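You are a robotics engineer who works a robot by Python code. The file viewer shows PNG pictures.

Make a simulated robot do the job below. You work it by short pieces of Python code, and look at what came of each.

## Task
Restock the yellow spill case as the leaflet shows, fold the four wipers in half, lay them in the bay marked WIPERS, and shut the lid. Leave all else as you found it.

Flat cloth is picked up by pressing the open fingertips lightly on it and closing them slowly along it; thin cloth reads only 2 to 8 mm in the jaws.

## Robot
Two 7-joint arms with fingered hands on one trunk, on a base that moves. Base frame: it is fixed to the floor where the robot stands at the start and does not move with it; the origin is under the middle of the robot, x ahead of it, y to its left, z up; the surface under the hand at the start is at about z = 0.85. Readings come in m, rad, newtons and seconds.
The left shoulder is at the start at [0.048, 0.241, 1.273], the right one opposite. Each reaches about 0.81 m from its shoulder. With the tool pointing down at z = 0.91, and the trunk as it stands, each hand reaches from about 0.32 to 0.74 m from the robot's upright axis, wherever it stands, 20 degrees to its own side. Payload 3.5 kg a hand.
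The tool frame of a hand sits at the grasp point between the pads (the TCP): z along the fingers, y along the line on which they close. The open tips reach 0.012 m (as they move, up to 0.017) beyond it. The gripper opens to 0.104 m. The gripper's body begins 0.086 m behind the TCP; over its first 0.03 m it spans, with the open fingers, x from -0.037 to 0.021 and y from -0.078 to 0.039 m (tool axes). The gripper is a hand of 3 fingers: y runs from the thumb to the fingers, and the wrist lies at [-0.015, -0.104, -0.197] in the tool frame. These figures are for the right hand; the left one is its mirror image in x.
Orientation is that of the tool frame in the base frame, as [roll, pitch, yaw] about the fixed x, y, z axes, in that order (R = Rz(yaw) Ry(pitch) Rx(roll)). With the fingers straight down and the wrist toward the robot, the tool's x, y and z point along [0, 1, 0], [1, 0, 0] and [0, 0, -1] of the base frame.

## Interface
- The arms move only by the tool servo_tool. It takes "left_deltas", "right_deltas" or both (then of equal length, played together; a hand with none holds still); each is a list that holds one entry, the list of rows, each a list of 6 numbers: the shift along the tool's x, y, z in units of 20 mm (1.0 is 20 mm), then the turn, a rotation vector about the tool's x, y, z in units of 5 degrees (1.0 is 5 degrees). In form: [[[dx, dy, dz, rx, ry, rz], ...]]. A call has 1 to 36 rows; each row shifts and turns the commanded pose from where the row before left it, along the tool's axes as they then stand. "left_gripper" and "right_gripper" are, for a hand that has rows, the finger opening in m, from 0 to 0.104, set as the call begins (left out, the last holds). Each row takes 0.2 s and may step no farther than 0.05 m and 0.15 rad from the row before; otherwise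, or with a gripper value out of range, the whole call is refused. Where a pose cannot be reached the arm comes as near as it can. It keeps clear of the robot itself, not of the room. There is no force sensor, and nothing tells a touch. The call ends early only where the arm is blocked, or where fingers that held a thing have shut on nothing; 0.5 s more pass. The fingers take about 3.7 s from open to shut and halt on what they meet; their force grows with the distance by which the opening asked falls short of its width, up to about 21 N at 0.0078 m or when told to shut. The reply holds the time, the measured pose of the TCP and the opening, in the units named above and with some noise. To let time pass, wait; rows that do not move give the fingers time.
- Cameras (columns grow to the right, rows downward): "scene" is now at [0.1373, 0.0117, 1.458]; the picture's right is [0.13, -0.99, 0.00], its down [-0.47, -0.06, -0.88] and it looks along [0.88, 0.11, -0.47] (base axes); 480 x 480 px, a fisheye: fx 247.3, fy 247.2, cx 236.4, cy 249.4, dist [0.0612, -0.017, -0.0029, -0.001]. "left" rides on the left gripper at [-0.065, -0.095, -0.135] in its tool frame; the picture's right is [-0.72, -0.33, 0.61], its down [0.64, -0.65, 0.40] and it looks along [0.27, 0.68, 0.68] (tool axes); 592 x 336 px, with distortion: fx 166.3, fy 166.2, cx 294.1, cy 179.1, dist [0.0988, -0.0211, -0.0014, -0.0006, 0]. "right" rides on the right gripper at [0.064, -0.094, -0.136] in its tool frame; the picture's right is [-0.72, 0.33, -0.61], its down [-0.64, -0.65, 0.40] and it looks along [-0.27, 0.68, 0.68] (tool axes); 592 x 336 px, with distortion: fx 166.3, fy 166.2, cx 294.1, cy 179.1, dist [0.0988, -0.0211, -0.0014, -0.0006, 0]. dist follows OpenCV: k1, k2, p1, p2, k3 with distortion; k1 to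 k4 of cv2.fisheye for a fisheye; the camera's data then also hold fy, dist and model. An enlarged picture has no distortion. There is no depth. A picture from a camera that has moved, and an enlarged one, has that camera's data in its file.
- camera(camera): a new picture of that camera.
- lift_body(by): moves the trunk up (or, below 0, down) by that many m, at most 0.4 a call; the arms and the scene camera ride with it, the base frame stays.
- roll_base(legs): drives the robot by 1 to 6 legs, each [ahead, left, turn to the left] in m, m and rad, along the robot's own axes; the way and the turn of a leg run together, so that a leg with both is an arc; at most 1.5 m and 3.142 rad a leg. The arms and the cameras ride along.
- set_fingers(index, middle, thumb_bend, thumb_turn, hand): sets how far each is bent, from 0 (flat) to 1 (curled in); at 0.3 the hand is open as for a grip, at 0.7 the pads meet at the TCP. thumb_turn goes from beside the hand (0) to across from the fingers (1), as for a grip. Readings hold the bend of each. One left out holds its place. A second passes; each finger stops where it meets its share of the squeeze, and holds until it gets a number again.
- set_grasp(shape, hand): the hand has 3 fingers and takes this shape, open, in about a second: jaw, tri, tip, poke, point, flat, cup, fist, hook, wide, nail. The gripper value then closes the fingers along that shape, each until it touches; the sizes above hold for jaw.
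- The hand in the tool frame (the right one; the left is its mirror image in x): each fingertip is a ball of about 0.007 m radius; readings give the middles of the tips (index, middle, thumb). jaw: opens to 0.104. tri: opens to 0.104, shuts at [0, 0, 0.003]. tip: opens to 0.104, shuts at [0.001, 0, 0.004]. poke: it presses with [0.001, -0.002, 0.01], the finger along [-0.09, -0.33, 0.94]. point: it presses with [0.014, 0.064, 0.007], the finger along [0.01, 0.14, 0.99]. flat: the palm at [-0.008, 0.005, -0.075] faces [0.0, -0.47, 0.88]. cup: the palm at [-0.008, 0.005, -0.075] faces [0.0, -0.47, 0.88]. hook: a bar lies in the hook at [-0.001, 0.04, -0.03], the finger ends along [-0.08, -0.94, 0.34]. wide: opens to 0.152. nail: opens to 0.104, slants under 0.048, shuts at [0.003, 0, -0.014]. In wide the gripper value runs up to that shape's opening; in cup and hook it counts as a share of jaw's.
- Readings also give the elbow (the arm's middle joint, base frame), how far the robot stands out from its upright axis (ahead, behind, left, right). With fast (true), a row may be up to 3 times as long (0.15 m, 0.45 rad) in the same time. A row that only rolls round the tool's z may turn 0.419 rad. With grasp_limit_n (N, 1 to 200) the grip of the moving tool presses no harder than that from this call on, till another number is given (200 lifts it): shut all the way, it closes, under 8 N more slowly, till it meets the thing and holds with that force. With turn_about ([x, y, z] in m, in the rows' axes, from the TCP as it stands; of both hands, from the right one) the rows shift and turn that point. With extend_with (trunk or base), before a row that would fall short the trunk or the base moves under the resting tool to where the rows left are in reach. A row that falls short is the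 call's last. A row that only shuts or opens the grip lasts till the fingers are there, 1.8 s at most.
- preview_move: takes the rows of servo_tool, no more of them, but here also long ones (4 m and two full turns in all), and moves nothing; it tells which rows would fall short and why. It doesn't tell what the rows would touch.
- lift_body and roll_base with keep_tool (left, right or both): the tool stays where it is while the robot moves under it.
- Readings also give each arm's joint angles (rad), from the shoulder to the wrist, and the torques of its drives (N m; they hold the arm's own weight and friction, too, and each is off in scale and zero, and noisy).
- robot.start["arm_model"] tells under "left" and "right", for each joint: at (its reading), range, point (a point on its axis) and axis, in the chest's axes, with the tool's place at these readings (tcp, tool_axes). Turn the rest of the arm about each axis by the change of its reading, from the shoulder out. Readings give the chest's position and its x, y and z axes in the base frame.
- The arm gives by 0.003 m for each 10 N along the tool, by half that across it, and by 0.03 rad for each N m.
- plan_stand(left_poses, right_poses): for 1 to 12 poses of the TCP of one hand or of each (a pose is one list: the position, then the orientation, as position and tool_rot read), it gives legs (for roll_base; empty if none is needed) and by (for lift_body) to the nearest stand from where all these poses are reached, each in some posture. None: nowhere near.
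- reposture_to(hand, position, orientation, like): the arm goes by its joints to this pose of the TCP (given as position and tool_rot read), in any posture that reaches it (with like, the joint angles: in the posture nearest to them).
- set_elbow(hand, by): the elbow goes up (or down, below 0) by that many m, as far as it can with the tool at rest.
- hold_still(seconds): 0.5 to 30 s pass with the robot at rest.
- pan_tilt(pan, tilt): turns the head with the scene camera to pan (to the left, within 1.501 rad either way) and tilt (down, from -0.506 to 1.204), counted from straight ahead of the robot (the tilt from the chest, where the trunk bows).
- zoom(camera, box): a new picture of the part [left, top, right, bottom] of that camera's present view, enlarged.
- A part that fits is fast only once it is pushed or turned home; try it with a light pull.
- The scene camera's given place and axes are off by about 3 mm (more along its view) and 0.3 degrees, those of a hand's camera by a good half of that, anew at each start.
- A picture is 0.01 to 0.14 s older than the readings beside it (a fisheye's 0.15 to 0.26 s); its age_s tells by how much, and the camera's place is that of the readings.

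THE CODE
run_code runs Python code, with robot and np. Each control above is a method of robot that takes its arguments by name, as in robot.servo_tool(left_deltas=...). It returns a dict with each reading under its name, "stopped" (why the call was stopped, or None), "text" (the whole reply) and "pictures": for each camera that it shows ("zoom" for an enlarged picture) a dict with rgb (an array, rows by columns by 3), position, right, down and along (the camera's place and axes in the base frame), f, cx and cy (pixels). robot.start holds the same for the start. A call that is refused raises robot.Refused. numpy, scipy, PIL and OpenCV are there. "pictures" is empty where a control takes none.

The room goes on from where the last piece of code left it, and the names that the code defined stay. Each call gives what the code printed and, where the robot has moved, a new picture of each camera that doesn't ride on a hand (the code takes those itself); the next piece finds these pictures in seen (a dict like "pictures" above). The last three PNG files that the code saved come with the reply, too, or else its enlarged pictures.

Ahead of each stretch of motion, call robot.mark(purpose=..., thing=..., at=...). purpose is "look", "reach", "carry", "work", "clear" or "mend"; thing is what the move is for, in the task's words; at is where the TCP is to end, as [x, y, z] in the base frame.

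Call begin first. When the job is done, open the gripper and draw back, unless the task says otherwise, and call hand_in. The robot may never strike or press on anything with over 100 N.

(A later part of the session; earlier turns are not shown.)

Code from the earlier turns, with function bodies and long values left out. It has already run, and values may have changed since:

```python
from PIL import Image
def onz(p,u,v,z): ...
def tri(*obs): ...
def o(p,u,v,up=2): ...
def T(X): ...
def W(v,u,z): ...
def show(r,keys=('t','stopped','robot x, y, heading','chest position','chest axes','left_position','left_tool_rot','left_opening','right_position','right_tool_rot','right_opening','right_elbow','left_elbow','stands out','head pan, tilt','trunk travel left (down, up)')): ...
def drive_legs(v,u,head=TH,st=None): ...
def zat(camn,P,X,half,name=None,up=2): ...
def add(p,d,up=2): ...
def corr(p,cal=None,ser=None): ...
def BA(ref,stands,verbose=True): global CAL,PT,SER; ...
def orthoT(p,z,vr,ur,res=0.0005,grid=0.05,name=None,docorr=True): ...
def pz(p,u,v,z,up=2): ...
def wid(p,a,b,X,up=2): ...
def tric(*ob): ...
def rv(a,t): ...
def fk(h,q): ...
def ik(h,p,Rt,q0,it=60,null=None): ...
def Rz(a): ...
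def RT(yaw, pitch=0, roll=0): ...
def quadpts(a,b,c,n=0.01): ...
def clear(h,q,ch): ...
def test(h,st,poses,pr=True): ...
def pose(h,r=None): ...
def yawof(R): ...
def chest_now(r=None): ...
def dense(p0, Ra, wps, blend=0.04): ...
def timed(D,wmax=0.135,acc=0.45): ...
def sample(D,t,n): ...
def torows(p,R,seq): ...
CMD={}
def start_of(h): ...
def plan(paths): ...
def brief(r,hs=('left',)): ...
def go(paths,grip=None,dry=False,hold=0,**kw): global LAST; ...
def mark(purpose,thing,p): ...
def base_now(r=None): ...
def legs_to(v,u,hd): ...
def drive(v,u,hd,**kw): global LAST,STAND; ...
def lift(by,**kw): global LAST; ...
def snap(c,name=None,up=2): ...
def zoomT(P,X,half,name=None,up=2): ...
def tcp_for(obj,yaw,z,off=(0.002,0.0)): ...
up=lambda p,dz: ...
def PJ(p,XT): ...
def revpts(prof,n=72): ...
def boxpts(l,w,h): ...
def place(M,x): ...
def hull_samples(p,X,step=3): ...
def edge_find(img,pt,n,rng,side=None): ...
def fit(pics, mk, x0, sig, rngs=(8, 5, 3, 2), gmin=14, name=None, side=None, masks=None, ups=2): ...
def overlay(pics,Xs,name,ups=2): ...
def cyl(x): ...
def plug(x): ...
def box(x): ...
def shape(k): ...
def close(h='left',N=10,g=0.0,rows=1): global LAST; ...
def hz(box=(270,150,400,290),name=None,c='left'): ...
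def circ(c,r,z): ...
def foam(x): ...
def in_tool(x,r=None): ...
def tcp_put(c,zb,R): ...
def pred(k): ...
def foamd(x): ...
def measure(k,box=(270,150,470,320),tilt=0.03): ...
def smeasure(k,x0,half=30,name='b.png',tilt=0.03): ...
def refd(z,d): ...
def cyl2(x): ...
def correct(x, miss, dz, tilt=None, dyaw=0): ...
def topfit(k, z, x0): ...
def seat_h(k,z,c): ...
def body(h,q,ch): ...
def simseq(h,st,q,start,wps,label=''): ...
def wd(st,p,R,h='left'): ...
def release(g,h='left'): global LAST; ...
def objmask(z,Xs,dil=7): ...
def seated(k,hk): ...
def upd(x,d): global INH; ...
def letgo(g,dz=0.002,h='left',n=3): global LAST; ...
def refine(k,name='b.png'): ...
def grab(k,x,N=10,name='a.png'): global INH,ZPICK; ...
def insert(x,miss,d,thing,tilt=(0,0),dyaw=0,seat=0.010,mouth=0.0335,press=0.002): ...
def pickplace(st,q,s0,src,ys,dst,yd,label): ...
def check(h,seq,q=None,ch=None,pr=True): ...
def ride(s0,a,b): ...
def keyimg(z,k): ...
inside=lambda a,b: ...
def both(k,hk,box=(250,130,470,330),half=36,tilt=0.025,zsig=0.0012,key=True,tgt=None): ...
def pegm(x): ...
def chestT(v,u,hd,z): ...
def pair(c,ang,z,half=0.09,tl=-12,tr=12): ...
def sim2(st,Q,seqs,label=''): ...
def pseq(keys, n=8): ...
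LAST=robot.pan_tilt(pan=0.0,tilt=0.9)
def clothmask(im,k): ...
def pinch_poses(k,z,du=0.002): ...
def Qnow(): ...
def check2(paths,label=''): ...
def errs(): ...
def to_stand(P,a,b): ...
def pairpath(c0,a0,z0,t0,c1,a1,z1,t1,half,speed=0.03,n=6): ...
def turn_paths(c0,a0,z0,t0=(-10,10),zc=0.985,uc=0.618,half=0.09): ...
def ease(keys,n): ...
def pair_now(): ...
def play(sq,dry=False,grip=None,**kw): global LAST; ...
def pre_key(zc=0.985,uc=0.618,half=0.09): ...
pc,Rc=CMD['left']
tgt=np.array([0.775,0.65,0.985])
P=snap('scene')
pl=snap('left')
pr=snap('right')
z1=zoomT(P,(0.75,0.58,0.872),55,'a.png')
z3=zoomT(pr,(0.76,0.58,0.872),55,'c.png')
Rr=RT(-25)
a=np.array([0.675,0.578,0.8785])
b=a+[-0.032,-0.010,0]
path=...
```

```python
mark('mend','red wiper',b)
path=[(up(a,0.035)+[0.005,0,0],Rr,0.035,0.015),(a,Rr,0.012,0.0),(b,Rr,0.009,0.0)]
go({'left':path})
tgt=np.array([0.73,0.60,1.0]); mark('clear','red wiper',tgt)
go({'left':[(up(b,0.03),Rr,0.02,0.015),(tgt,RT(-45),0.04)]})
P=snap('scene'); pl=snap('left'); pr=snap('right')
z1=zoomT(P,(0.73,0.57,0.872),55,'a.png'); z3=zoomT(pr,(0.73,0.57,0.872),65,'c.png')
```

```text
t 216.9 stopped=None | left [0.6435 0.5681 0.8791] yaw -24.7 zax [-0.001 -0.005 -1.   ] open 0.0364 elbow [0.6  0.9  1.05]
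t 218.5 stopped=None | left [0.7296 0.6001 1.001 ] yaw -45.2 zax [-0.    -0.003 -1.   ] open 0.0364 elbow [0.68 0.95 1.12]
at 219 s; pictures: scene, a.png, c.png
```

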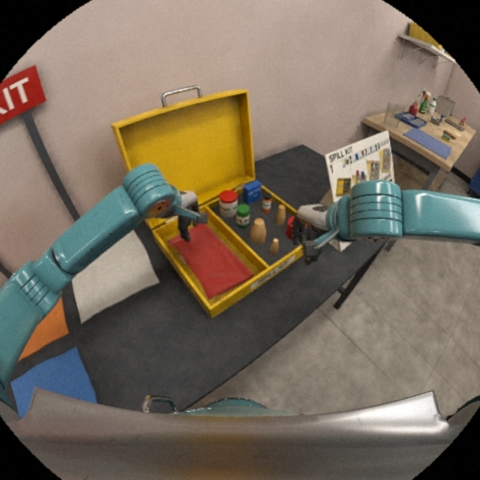

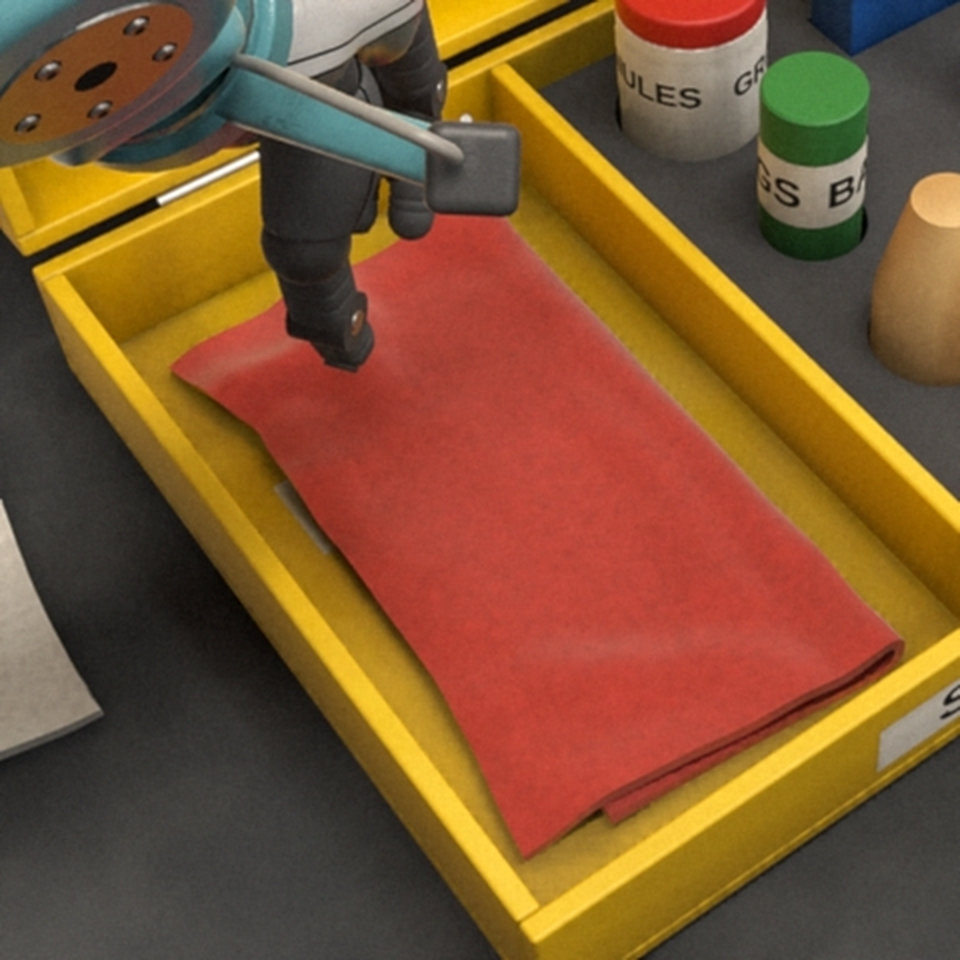

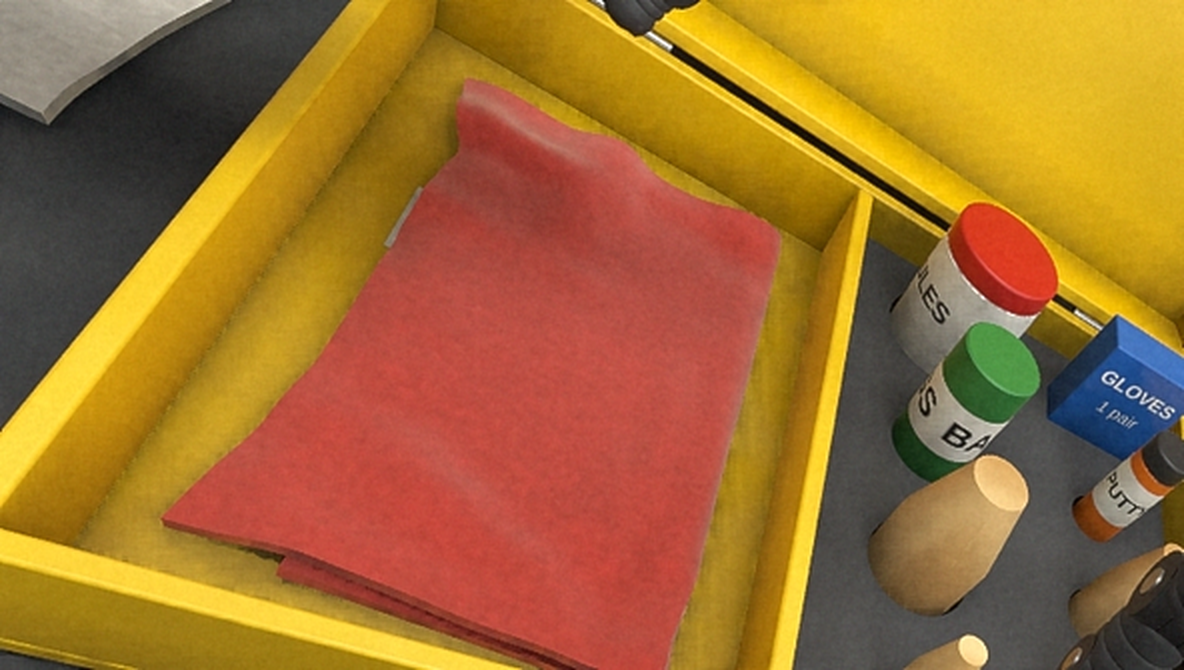

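```python
mark('reach','white wiper',(0.879,0.922,0.8635))
drive(0.24,0.835,0)
P=snap('scene'); pl=snap('left'); pr=snap('right')
im=orthoT(P,0.854,(0.4,1.08),(0.62,1.34),0.001,name='a.png')
z1=zoomT(P,(0.875,0.83,0.854),65)
im=orthoT(z1,0.854,(0.70,1.05),(0.66,1.0),0.0005,name='b.png')
im=orthoT(pr,0.854,(0.70,1.05),(0.66,1.0),0.0005,name='c.png')
```

```text
base (array([0.24 , 0.835]), np.float64(0.06727613928890898))
t 220.7 stopped=None | left [0.773  0.9488 1.0004] yaw -7.4 zax [-0.001 -0.002 -1.   ] open 0.0364 elbow [0.51 1.19 1.12] | right [0.6763 0.6971 1.0406] yaw 12.7 zax [-0.002  0.004 -1.   ] open 0.0371 elbow [0.51 0.39 1.27]
at 221 s; pictures: scene, a.png, b.png, c.png
```

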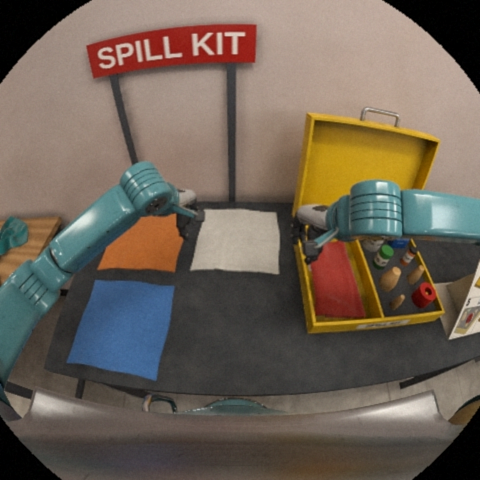

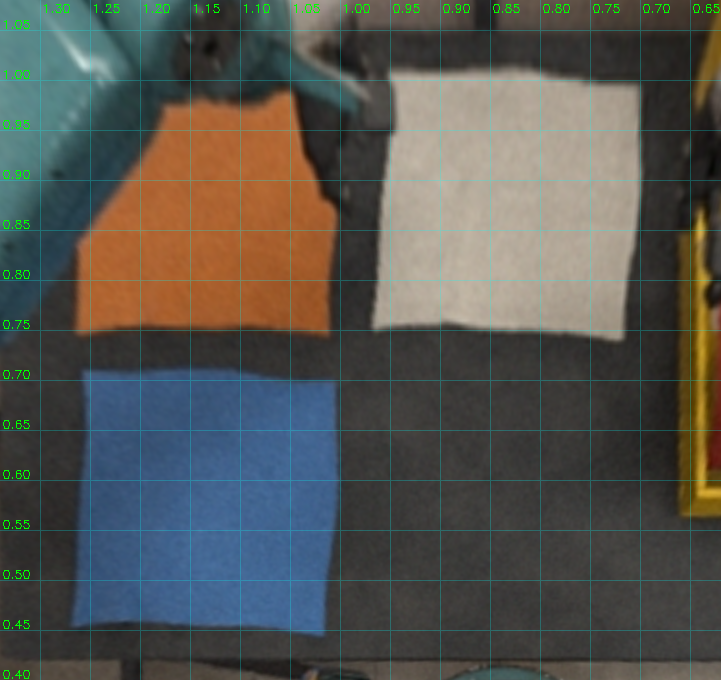

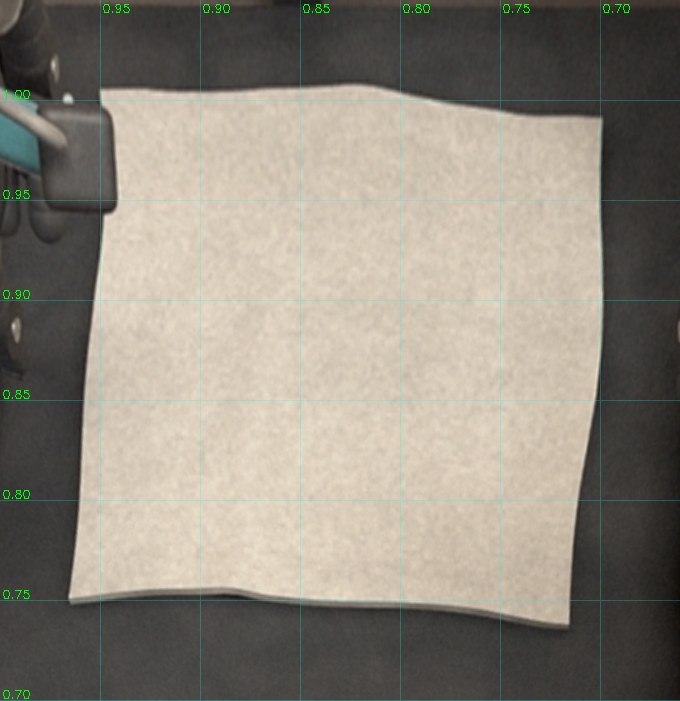

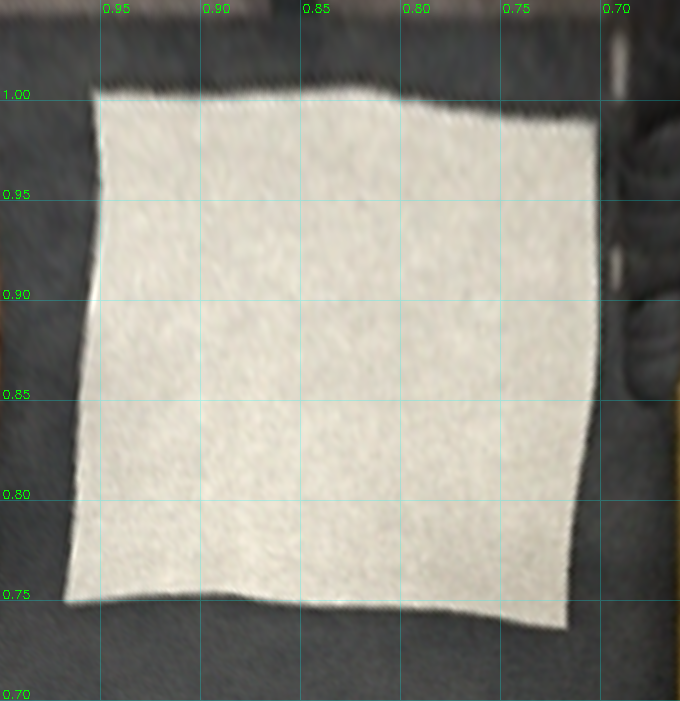

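```python
def pinch2(k,z,dv=-0.012):
    PP,ang=pinch_poses(k,z); d=Rz(np.radians(ang))@np.array([dv,0,0])
    return {h:(PP[h][0]+d,PP[h][1]) for h in PP},ang
PP,ang=pinch2('white',0.8635)
paths={h:[(up(PP[h][0],0.045),PP[h][1],0.04,0.03),(up(PP[h][0],0.008),PP[h][1],0.015,0.0),(PP[h][0],PP[h][1],0.006)] for h in PP}
check2(paths); 
mark('reach','white wiper',PP['left'][0])
go(paths,grip={'left':0.04,'right':0.04}); errs()
pl=snap('left'); pr=snap('right')
z2=zoomT(pl,PP['left'][0]-[0,0,0.008],60,'b.png'); z3=zoomT(pr,PP['right'][0]-[0,0,0.008],60,'c.png')
print(LAST['left_fingertips'],LAST['right_fingertips'])
```

```text
ik 0.000 0.000 env 0.062 arms 0.033 j6 L 0.89..1.45 R 0.78..1.24 L [ 1.   0.2 -1.   1.   0.5 -0.9  0.5] R [ 1.3  0.3 -1.8  1.1 -2.4  0.8 -2. ]
t 223.3 stopped=None | left [0.8671 0.9236 0.8644] yaw -14.2 zax [ 0.001 -0.003 -1.   ] open 0.0400 elbow [0.53 1.11 1.1 ] | right [0.854  0.7433 0.865 ] yaw 6.0 zax [ 0.006 -0.001 -1.   ] open 0.0396 elbow [0.57 0.54 1.17]
left err [0.0003 0.0003 0.0009]
right err [0.0004 0.0001 0.0015]
[[-0.006, 0.0271, 0.0033], [0.0115, 0.0267, 0.0043], [0.0, -0.0282, 0.003]] [[0.0061, 0.0274, 0.0044], [-0.0112, 0.0269, 0.0041], [-0.0002, -0.0279, 0.0032]]
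at 223 s; pictures: scene, b.png, c.png
```

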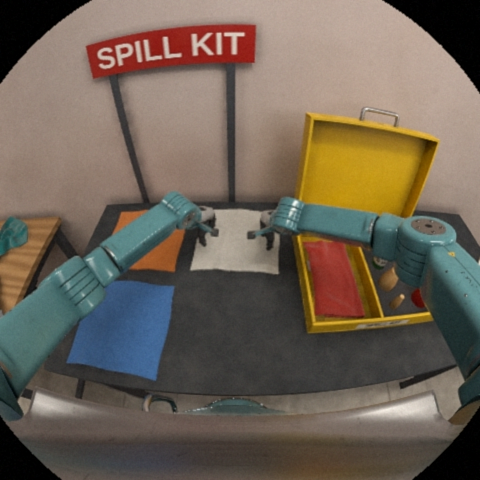

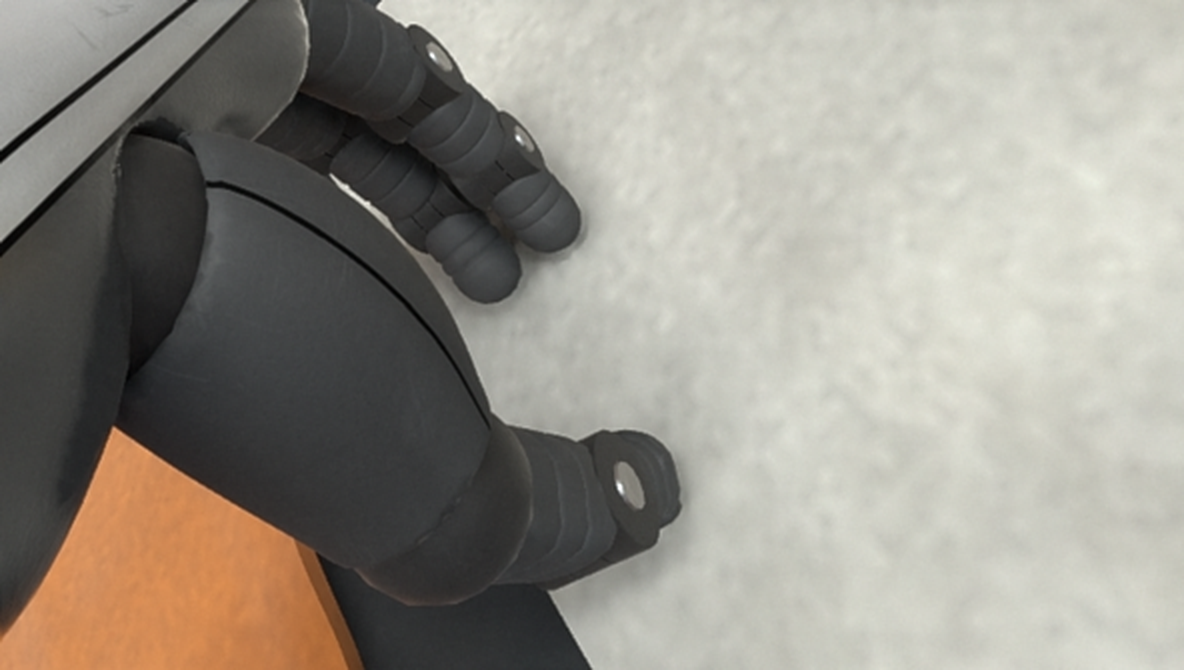

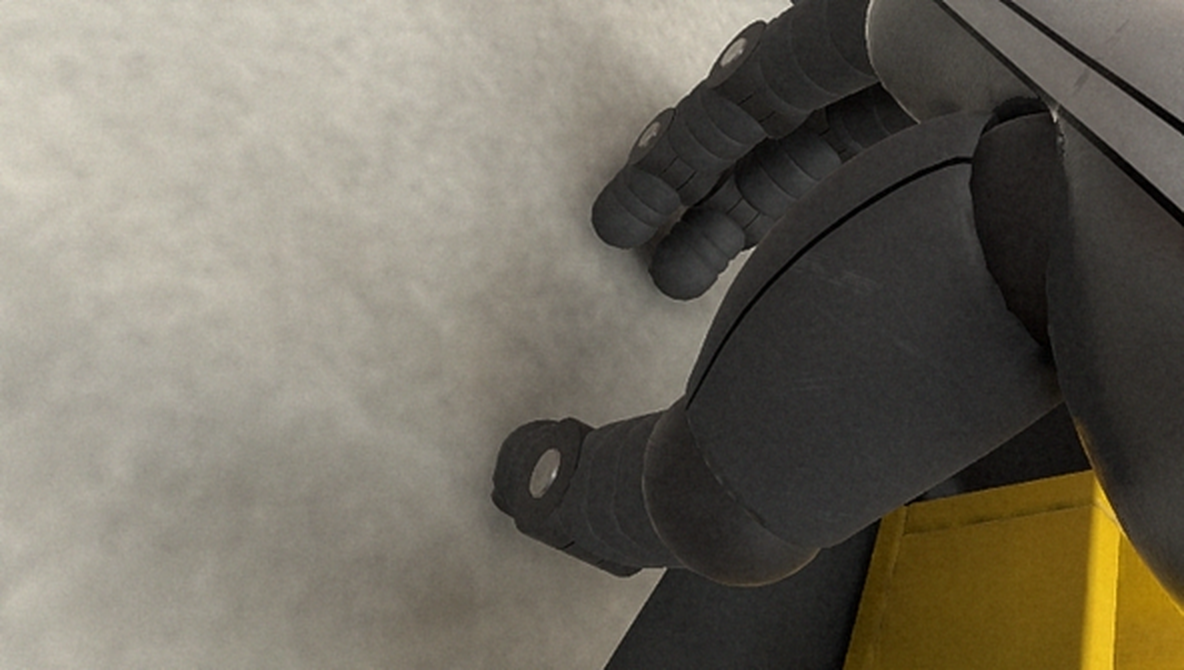

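```python
mark('work','white wiper',PP['left'][0])
go({h:[(up(PP[h][0],-0.0008),PP[h][1],0.005)] for h in PP},grip={'left':0,'right':0},hold=10,grasp_limit_n=7); errs()
print(LAST['left_fingertips'],LAST['right_fingertips'])
P=snap('scene'); pl=snap('left'); pr=snap('right')
z1=zoomT(P,(0.875,0.83,0.854),65); im=orthoT(z1,0.854,(0.70,1.05),(0.66,1.0),0.0005,name='a.png')
z2=zoomT(pl,(0.86,0.84,0.86),120,'b.png'); z3=zoomT(pr,(0.86,0.83,0.86),120,'c.png')
```

```text
t 227.5 stopped=None | left [0.867  0.922  0.8658] yaw -14.4 zax [ 0.005 -0.001 -1.   ] open 0.0000 elbow [0.53 1.11 1.1 ] | right [0.853  0.7447 0.8647] yaw 6.1 zax [ 0.001  0.002 -1.   ] open 0.0025 elbow [0.57 0.54 1.17]
left err [ 0.0002 -0.0013  0.0031]
right err [-0.0005  0.0014  0.002 ]
[[-0.0073, -0.0004, 0.0031], [0.0109, 0.0021, 0.0055], [-0.0003, -0.0068, 0.0033]] [[0.005, -0.0013, 0.0028], [-0.0109, 0.001, 0.0022], [0.0004, -0.0183, 0.003]]
at 228 s; pictures: scene, a.png, b.png, c.png
```

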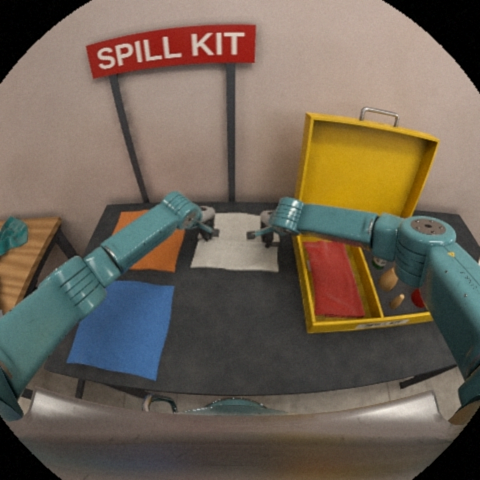

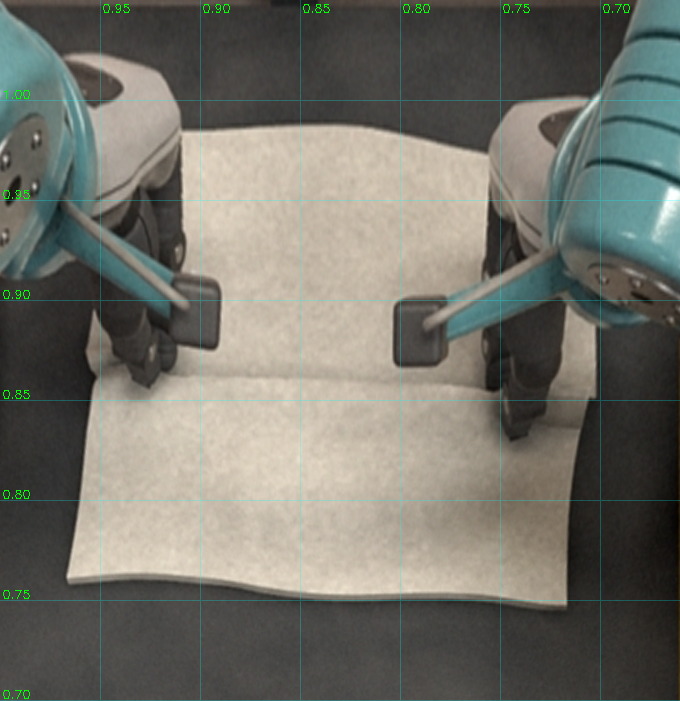

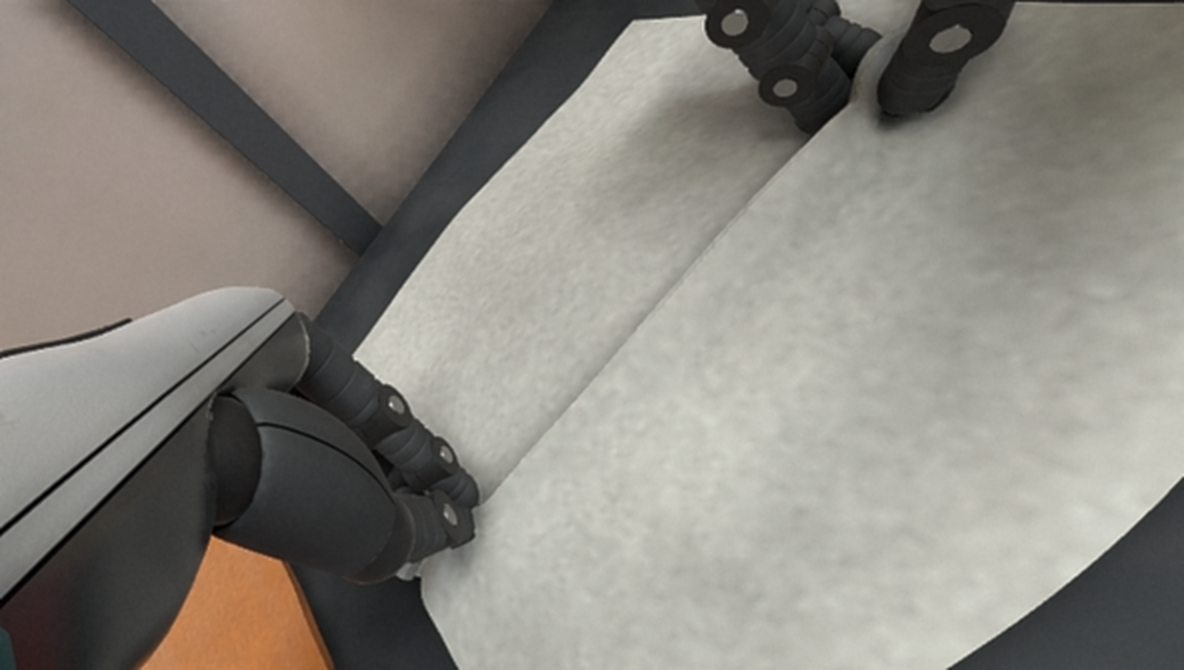

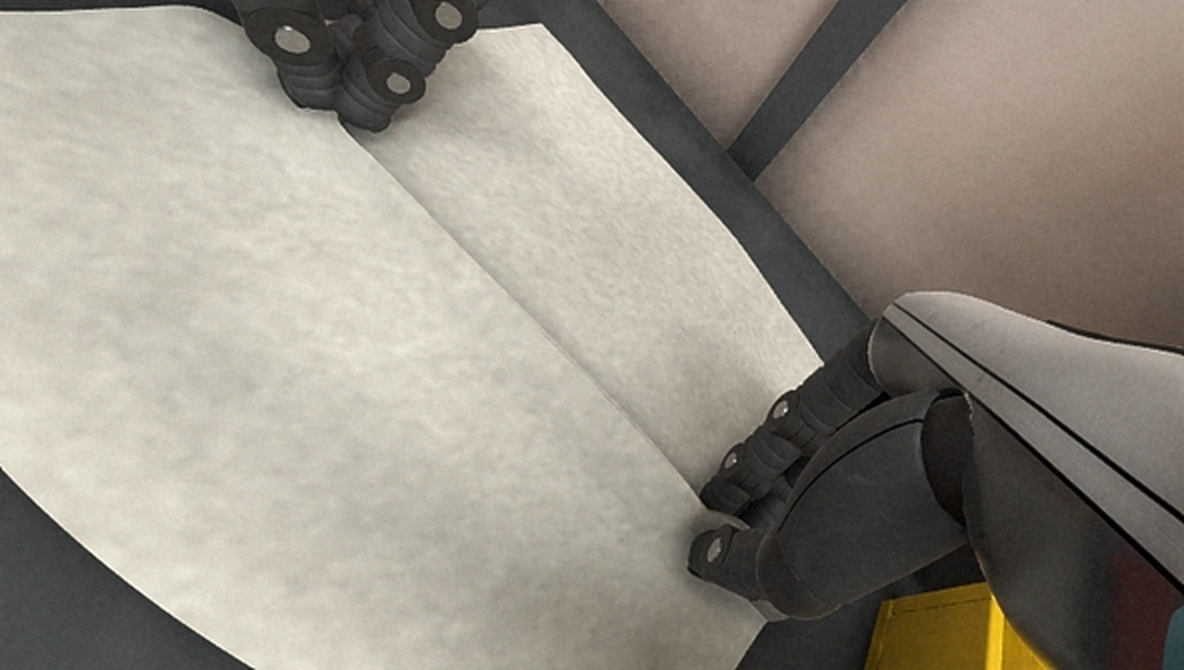

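```python
za=zoomT(pr,(0.862,0.922,0.862),25,up=1); zb=zoomT(pl,(0.845,0.745,0.862),25,up=1); zc=zoomT(pl,(0.862,0.922,0.862),30,up=1); zd=zoomT(pr,(0.845,0.745,0.862),30,up=1)
im=np.vstack([np.hstack([za['rgb'],zb['rgb']]),np.hstack([zc['rgb'],zd['rgb']])]); Image.fromarray(im).save('a.png')
zoomT(P,(0.86,0.935,0.86),12,'b.png'); zoomT(P,(0.845,0.73,0.86),12,'c.png')
print(LAST['left_bend'],LAST['right_bend'])
```

```text
[0.71, 0.71, 0.7, 1.0] [0.71, 0.72, 0.62, 1.0]
at 228 s; pictures: a.png, b.png, c.png
```

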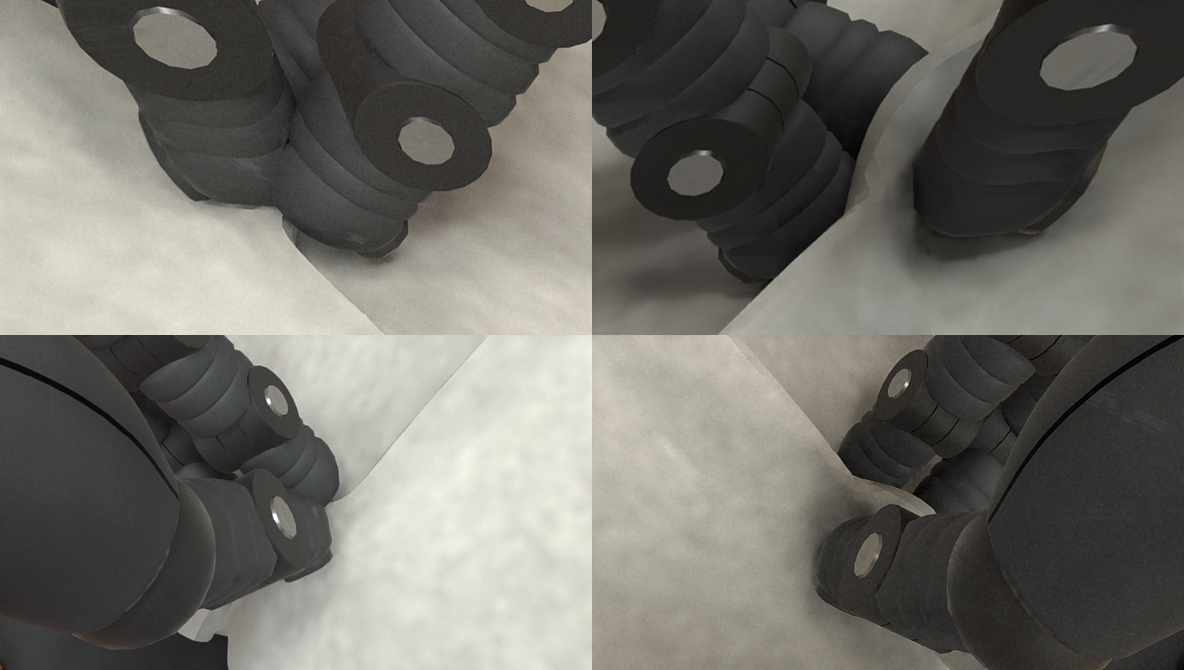

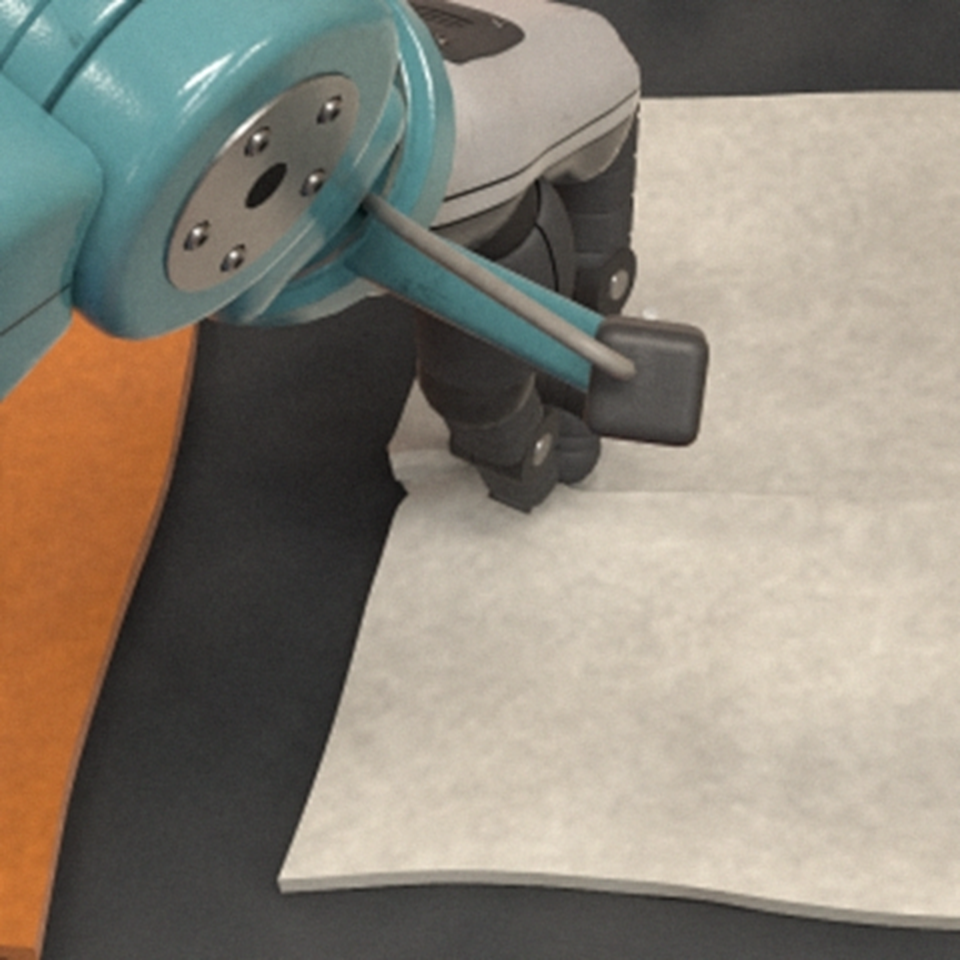

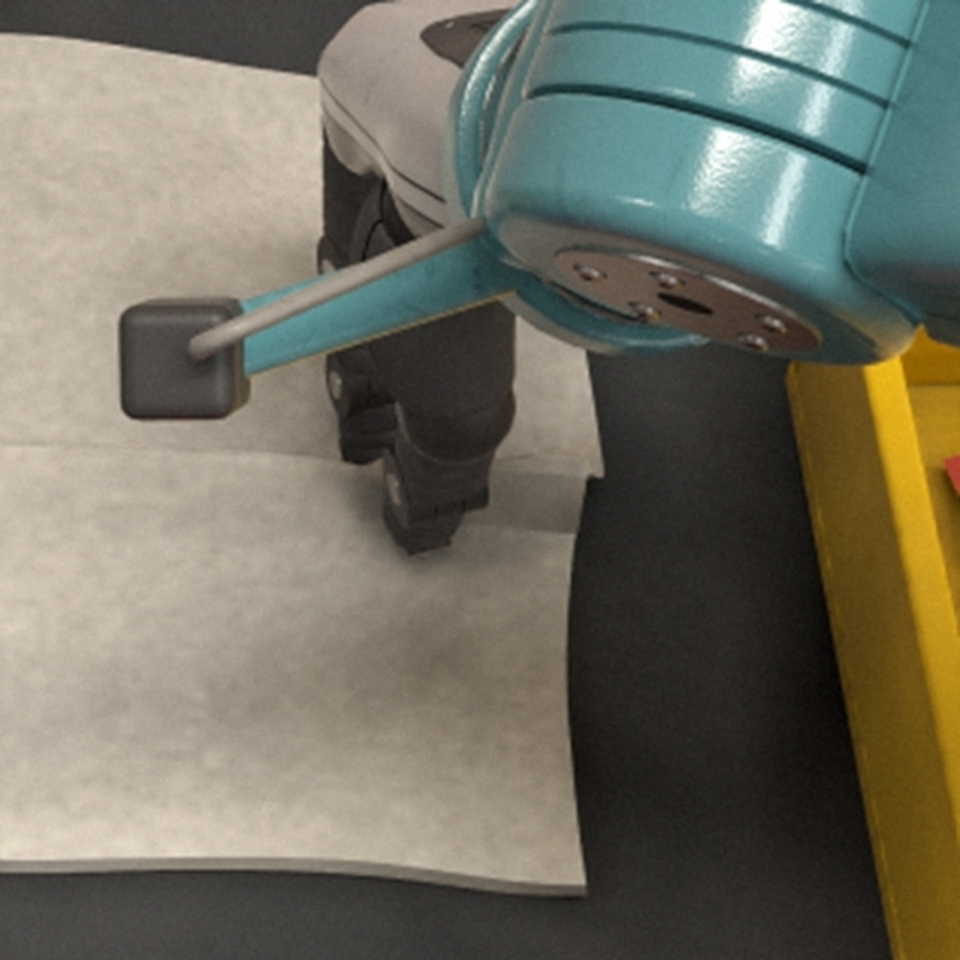

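```python
mark('mend','white wiper',PP['left'][0])
go({h:[(up(PP[h][0],0.0003),PP[h][1],0.005)] for h in PP},grip={'left':0.044,'right':0.044},hold=7,grasp_limit_n=20); errs()
print(LAST['left_fingertips'],LAST['right_fingertips'])
P=snap('scene'); pl=snap('left'); pr=snap('right')
z1=zoomT(P,(0.875,0.83,0.854),65); im=orthoT(z1,0.854,(0.70,1.05),(0.66,1.0),0.0005,name='a.png')
z2=zoomT(pl,(0.86,0.84,0.86),120,'b.png'); z3=zoomT(pr,(0.86,0.83,0.86),120,'c.png')
```

```text
t 229.6 stopped=None | left [0.867  0.924  0.8645] yaw -14.2 zax [ 0.002  0.003 -1.   ] open 0.0241 elbow [0.53 1.11 1.1 ] | right [0.8537 0.7437 0.8642] yaw 6.0 zax [ 0.004 -0.002 -1.   ] open 0.0288 elbow [0.57 0.54 1.17]
left err [0.0002 0.0007 0.0007]
right err [0.0002 0.0004 0.0004]
[[-0.0061, 0.0182, 0.0032], [0.0111, 0.0223, 0.0043], [-0.0007, -0.0129, 0.0024]] [[0.0065, 0.0203, 0.0026], [-0.0114, 0.0248, 0.003], [0.0012, -0.0122, 0.0007]]
at 230 s; pictures: scene, a.png, b.png, c.png
```

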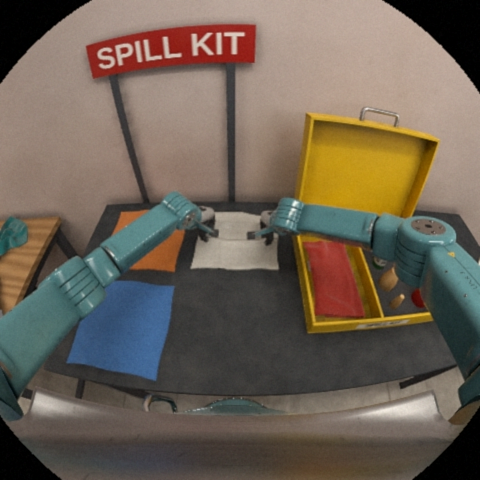

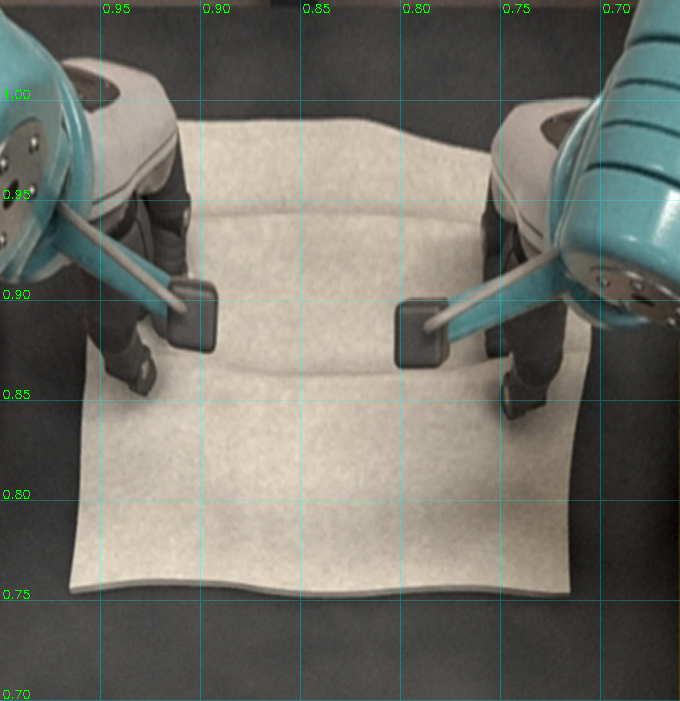

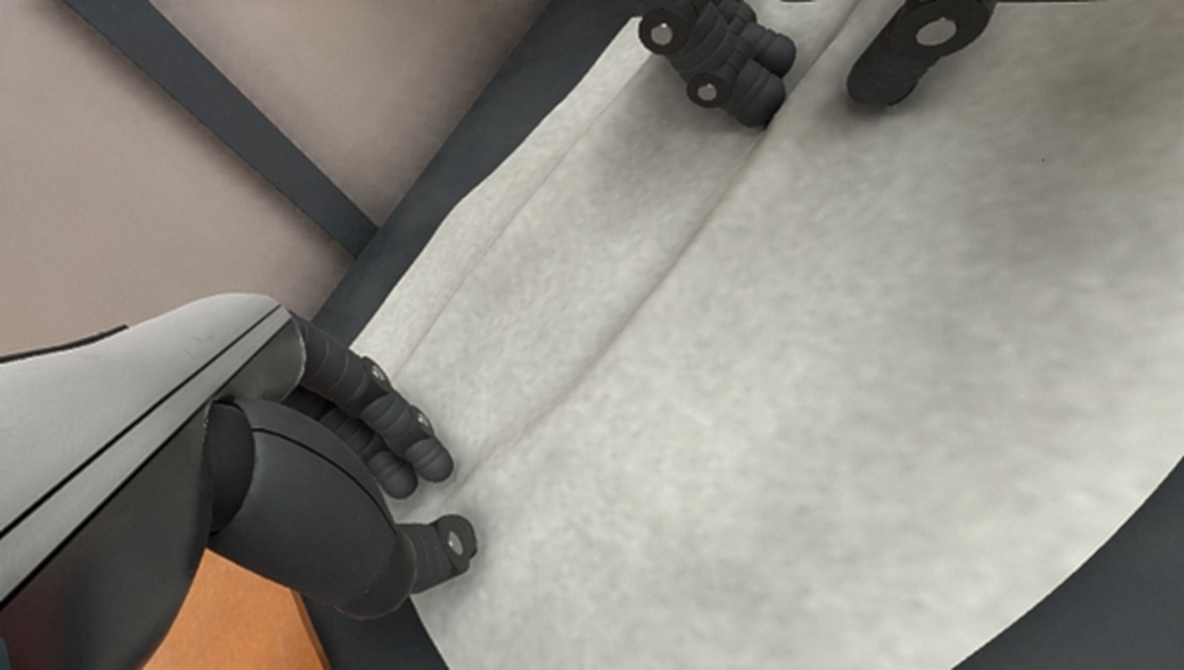

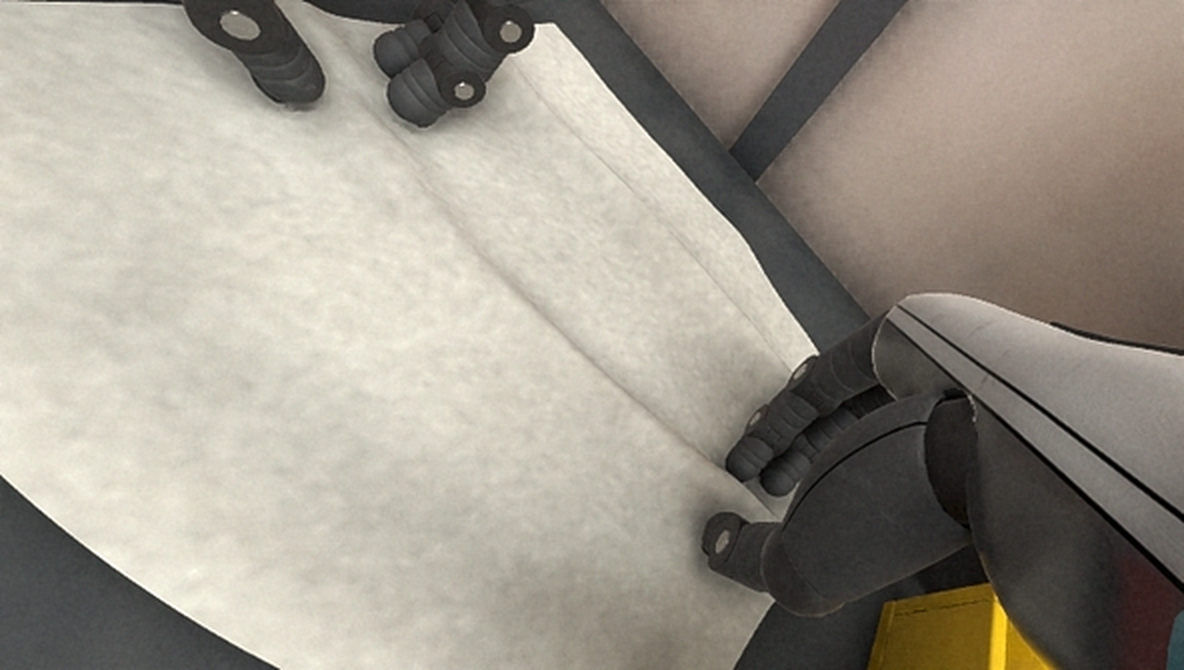

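```python
za=zoomT(pr,(0.868,0.85,0.855),30,up=1); zb=zoomT(pl,(0.865,0.80,0.855),30,up=1); zc=zoomT(pl,(0.942,0.84,0.855),30,up=1); zd=zoomT(pr,(0.942,0.85,0.855),30,up=1)
im=np.vstack([np.hstack([za['rgb'],zb['rgb']]),np.hstack([zc['rgb'],zd['rgb']])]); Image.fromarray(im).save('a.png')
zoomT(P,(0.88,0.83,0.855),40,'b.png'); zoomT(P,(0.87,0.715,0.855),12,'c.png')
```

```text
at 230 s; pictures: a.png, b.png, c.png
```

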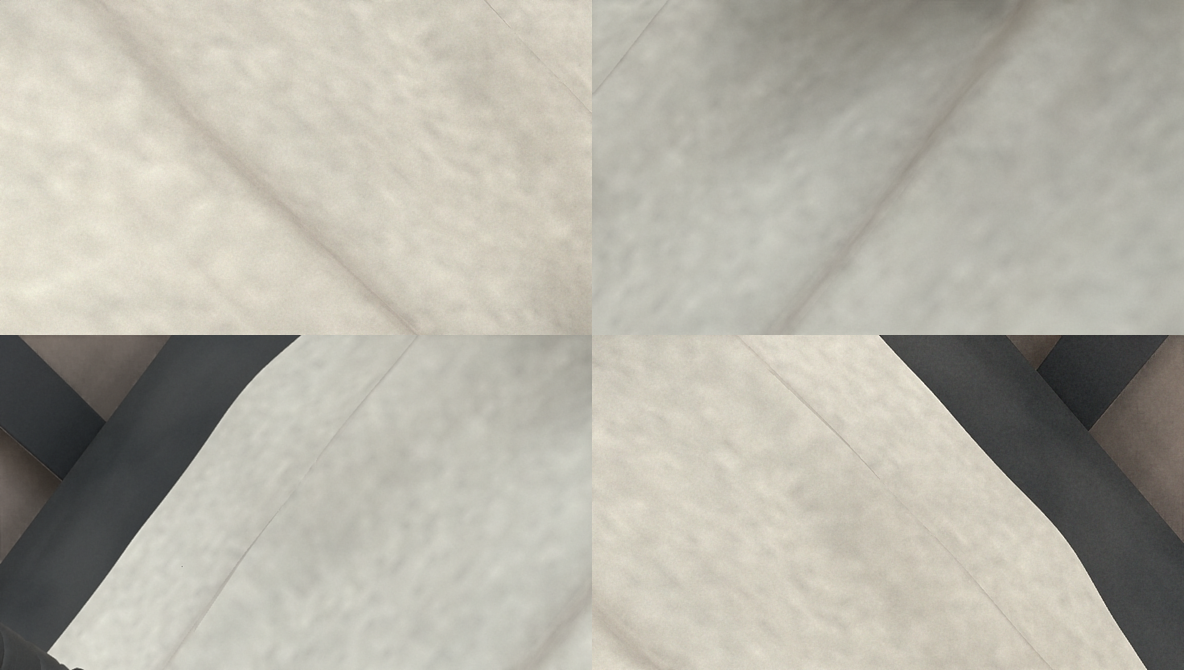

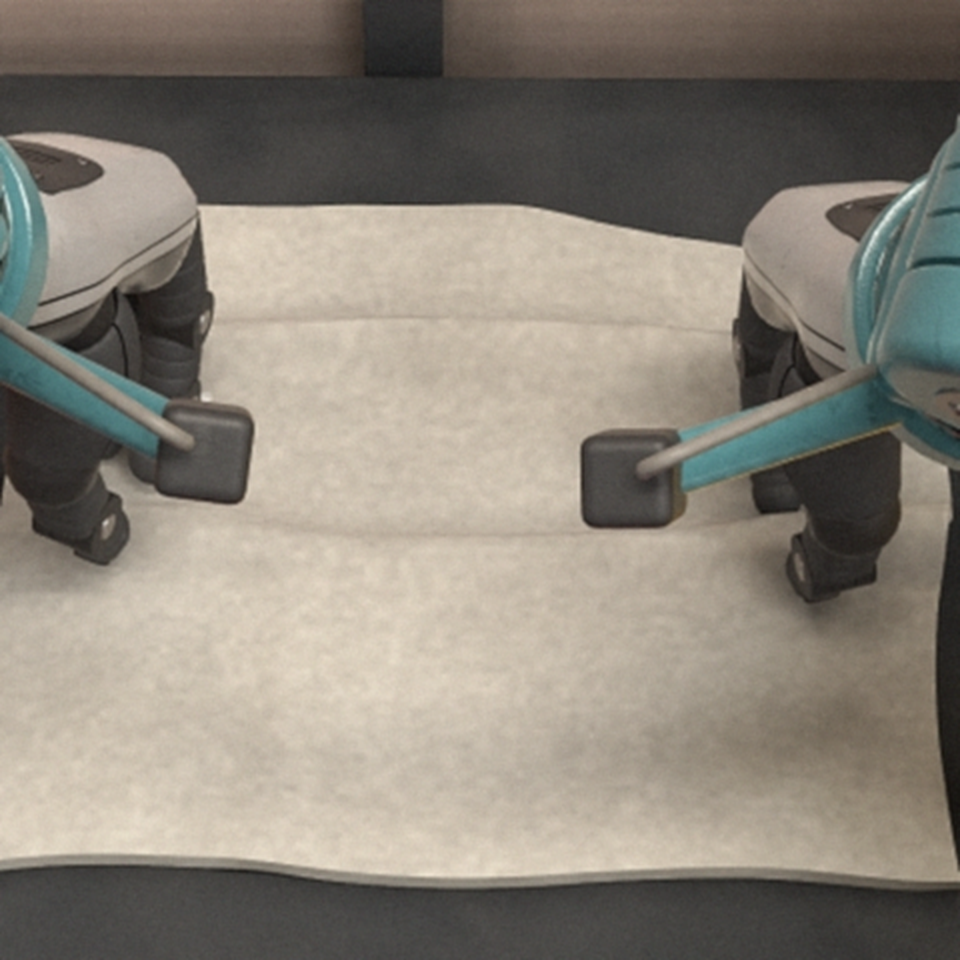

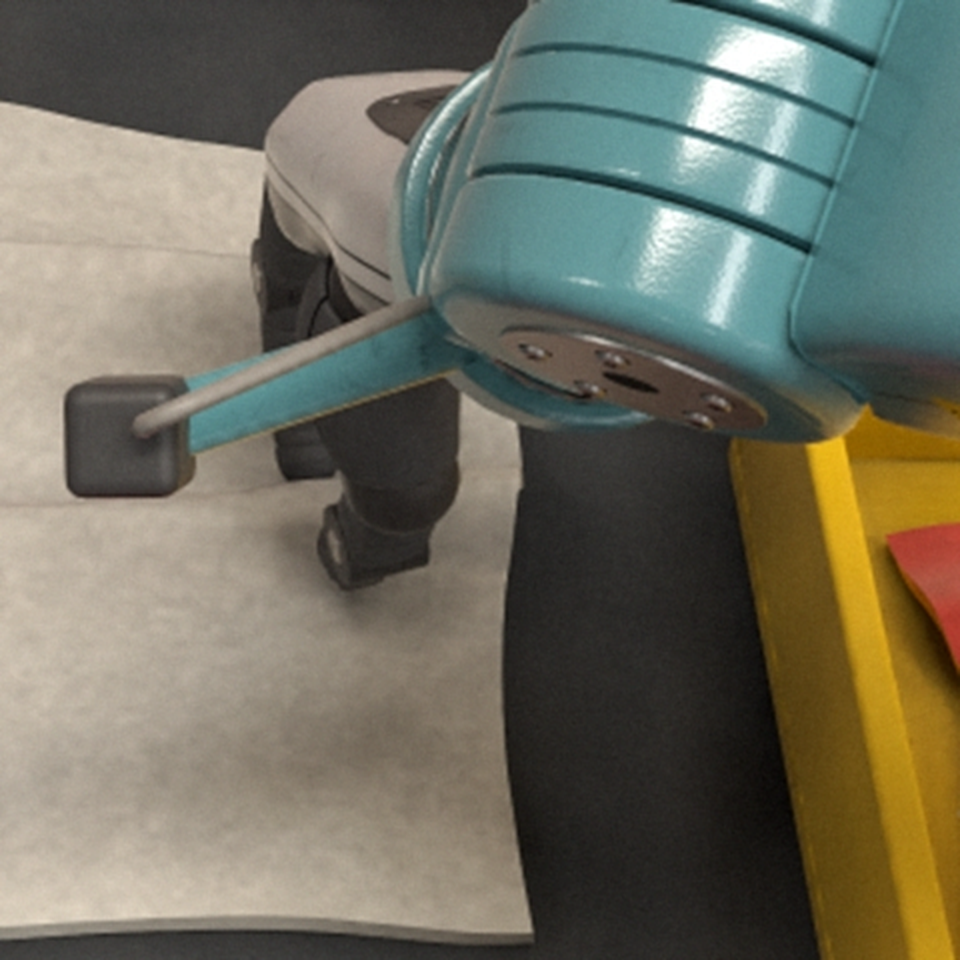

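```python
ang=-2.0
PP={'left':(np.array([0.871,0.9235,0.8628]),RT(ang-10,0.7)),'right':(np.array([0.865,0.7435,0.8635]),RT(ang+10,0.7))}
mark('mend','white wiper',PP['left'][0])
seq={}
for h in PP:
    p0,R0_=start_of(h); p1,R1=PP[h]
    seq[h]=[(up(p0,0.004),R0_),(up(0.7*p0+0.3*p1,0.008),R1),(up(0.3*p0+0.7*p1,0.009),R1),(up(p1,0.008),R1),(up(p1,0.006),R1),(up(p1,0.003),R1),(p1,R1)]
play(seq,grip={'left':0.051,'right':0.051}); errs()
print(LAST['left_fingertips'],LAST['right_fingertips'])
```

```text
t 231.3 stopped=None | left [0.8711 0.9236 0.8644] yaw -12.2 zax [ 0.012 -0.006 -1.   ] open 0.0504 elbow [0.53 1.1  1.1 ] | right [0.865  0.7438 0.8649] yaw 8.0 zax [ 0.013 -0.    -1.   ] open 0.0508 elbow [0.57 0.55 1.17]
left err [0.0001 0.0001 0.0016]
right err [-0.      0.0003  0.0014]
[[-0.0064, 0.0324, 0.0042], [0.0104, 0.0329, 0.0042], [0.0001, -0.0328, 0.0031]] [[0.0056, 0.0336, 0.0037], [-0.0103, 0.0332, 0.0041], [0.0001, -0.0328, 0.0033]]
at 231 s; pictures: scene
```

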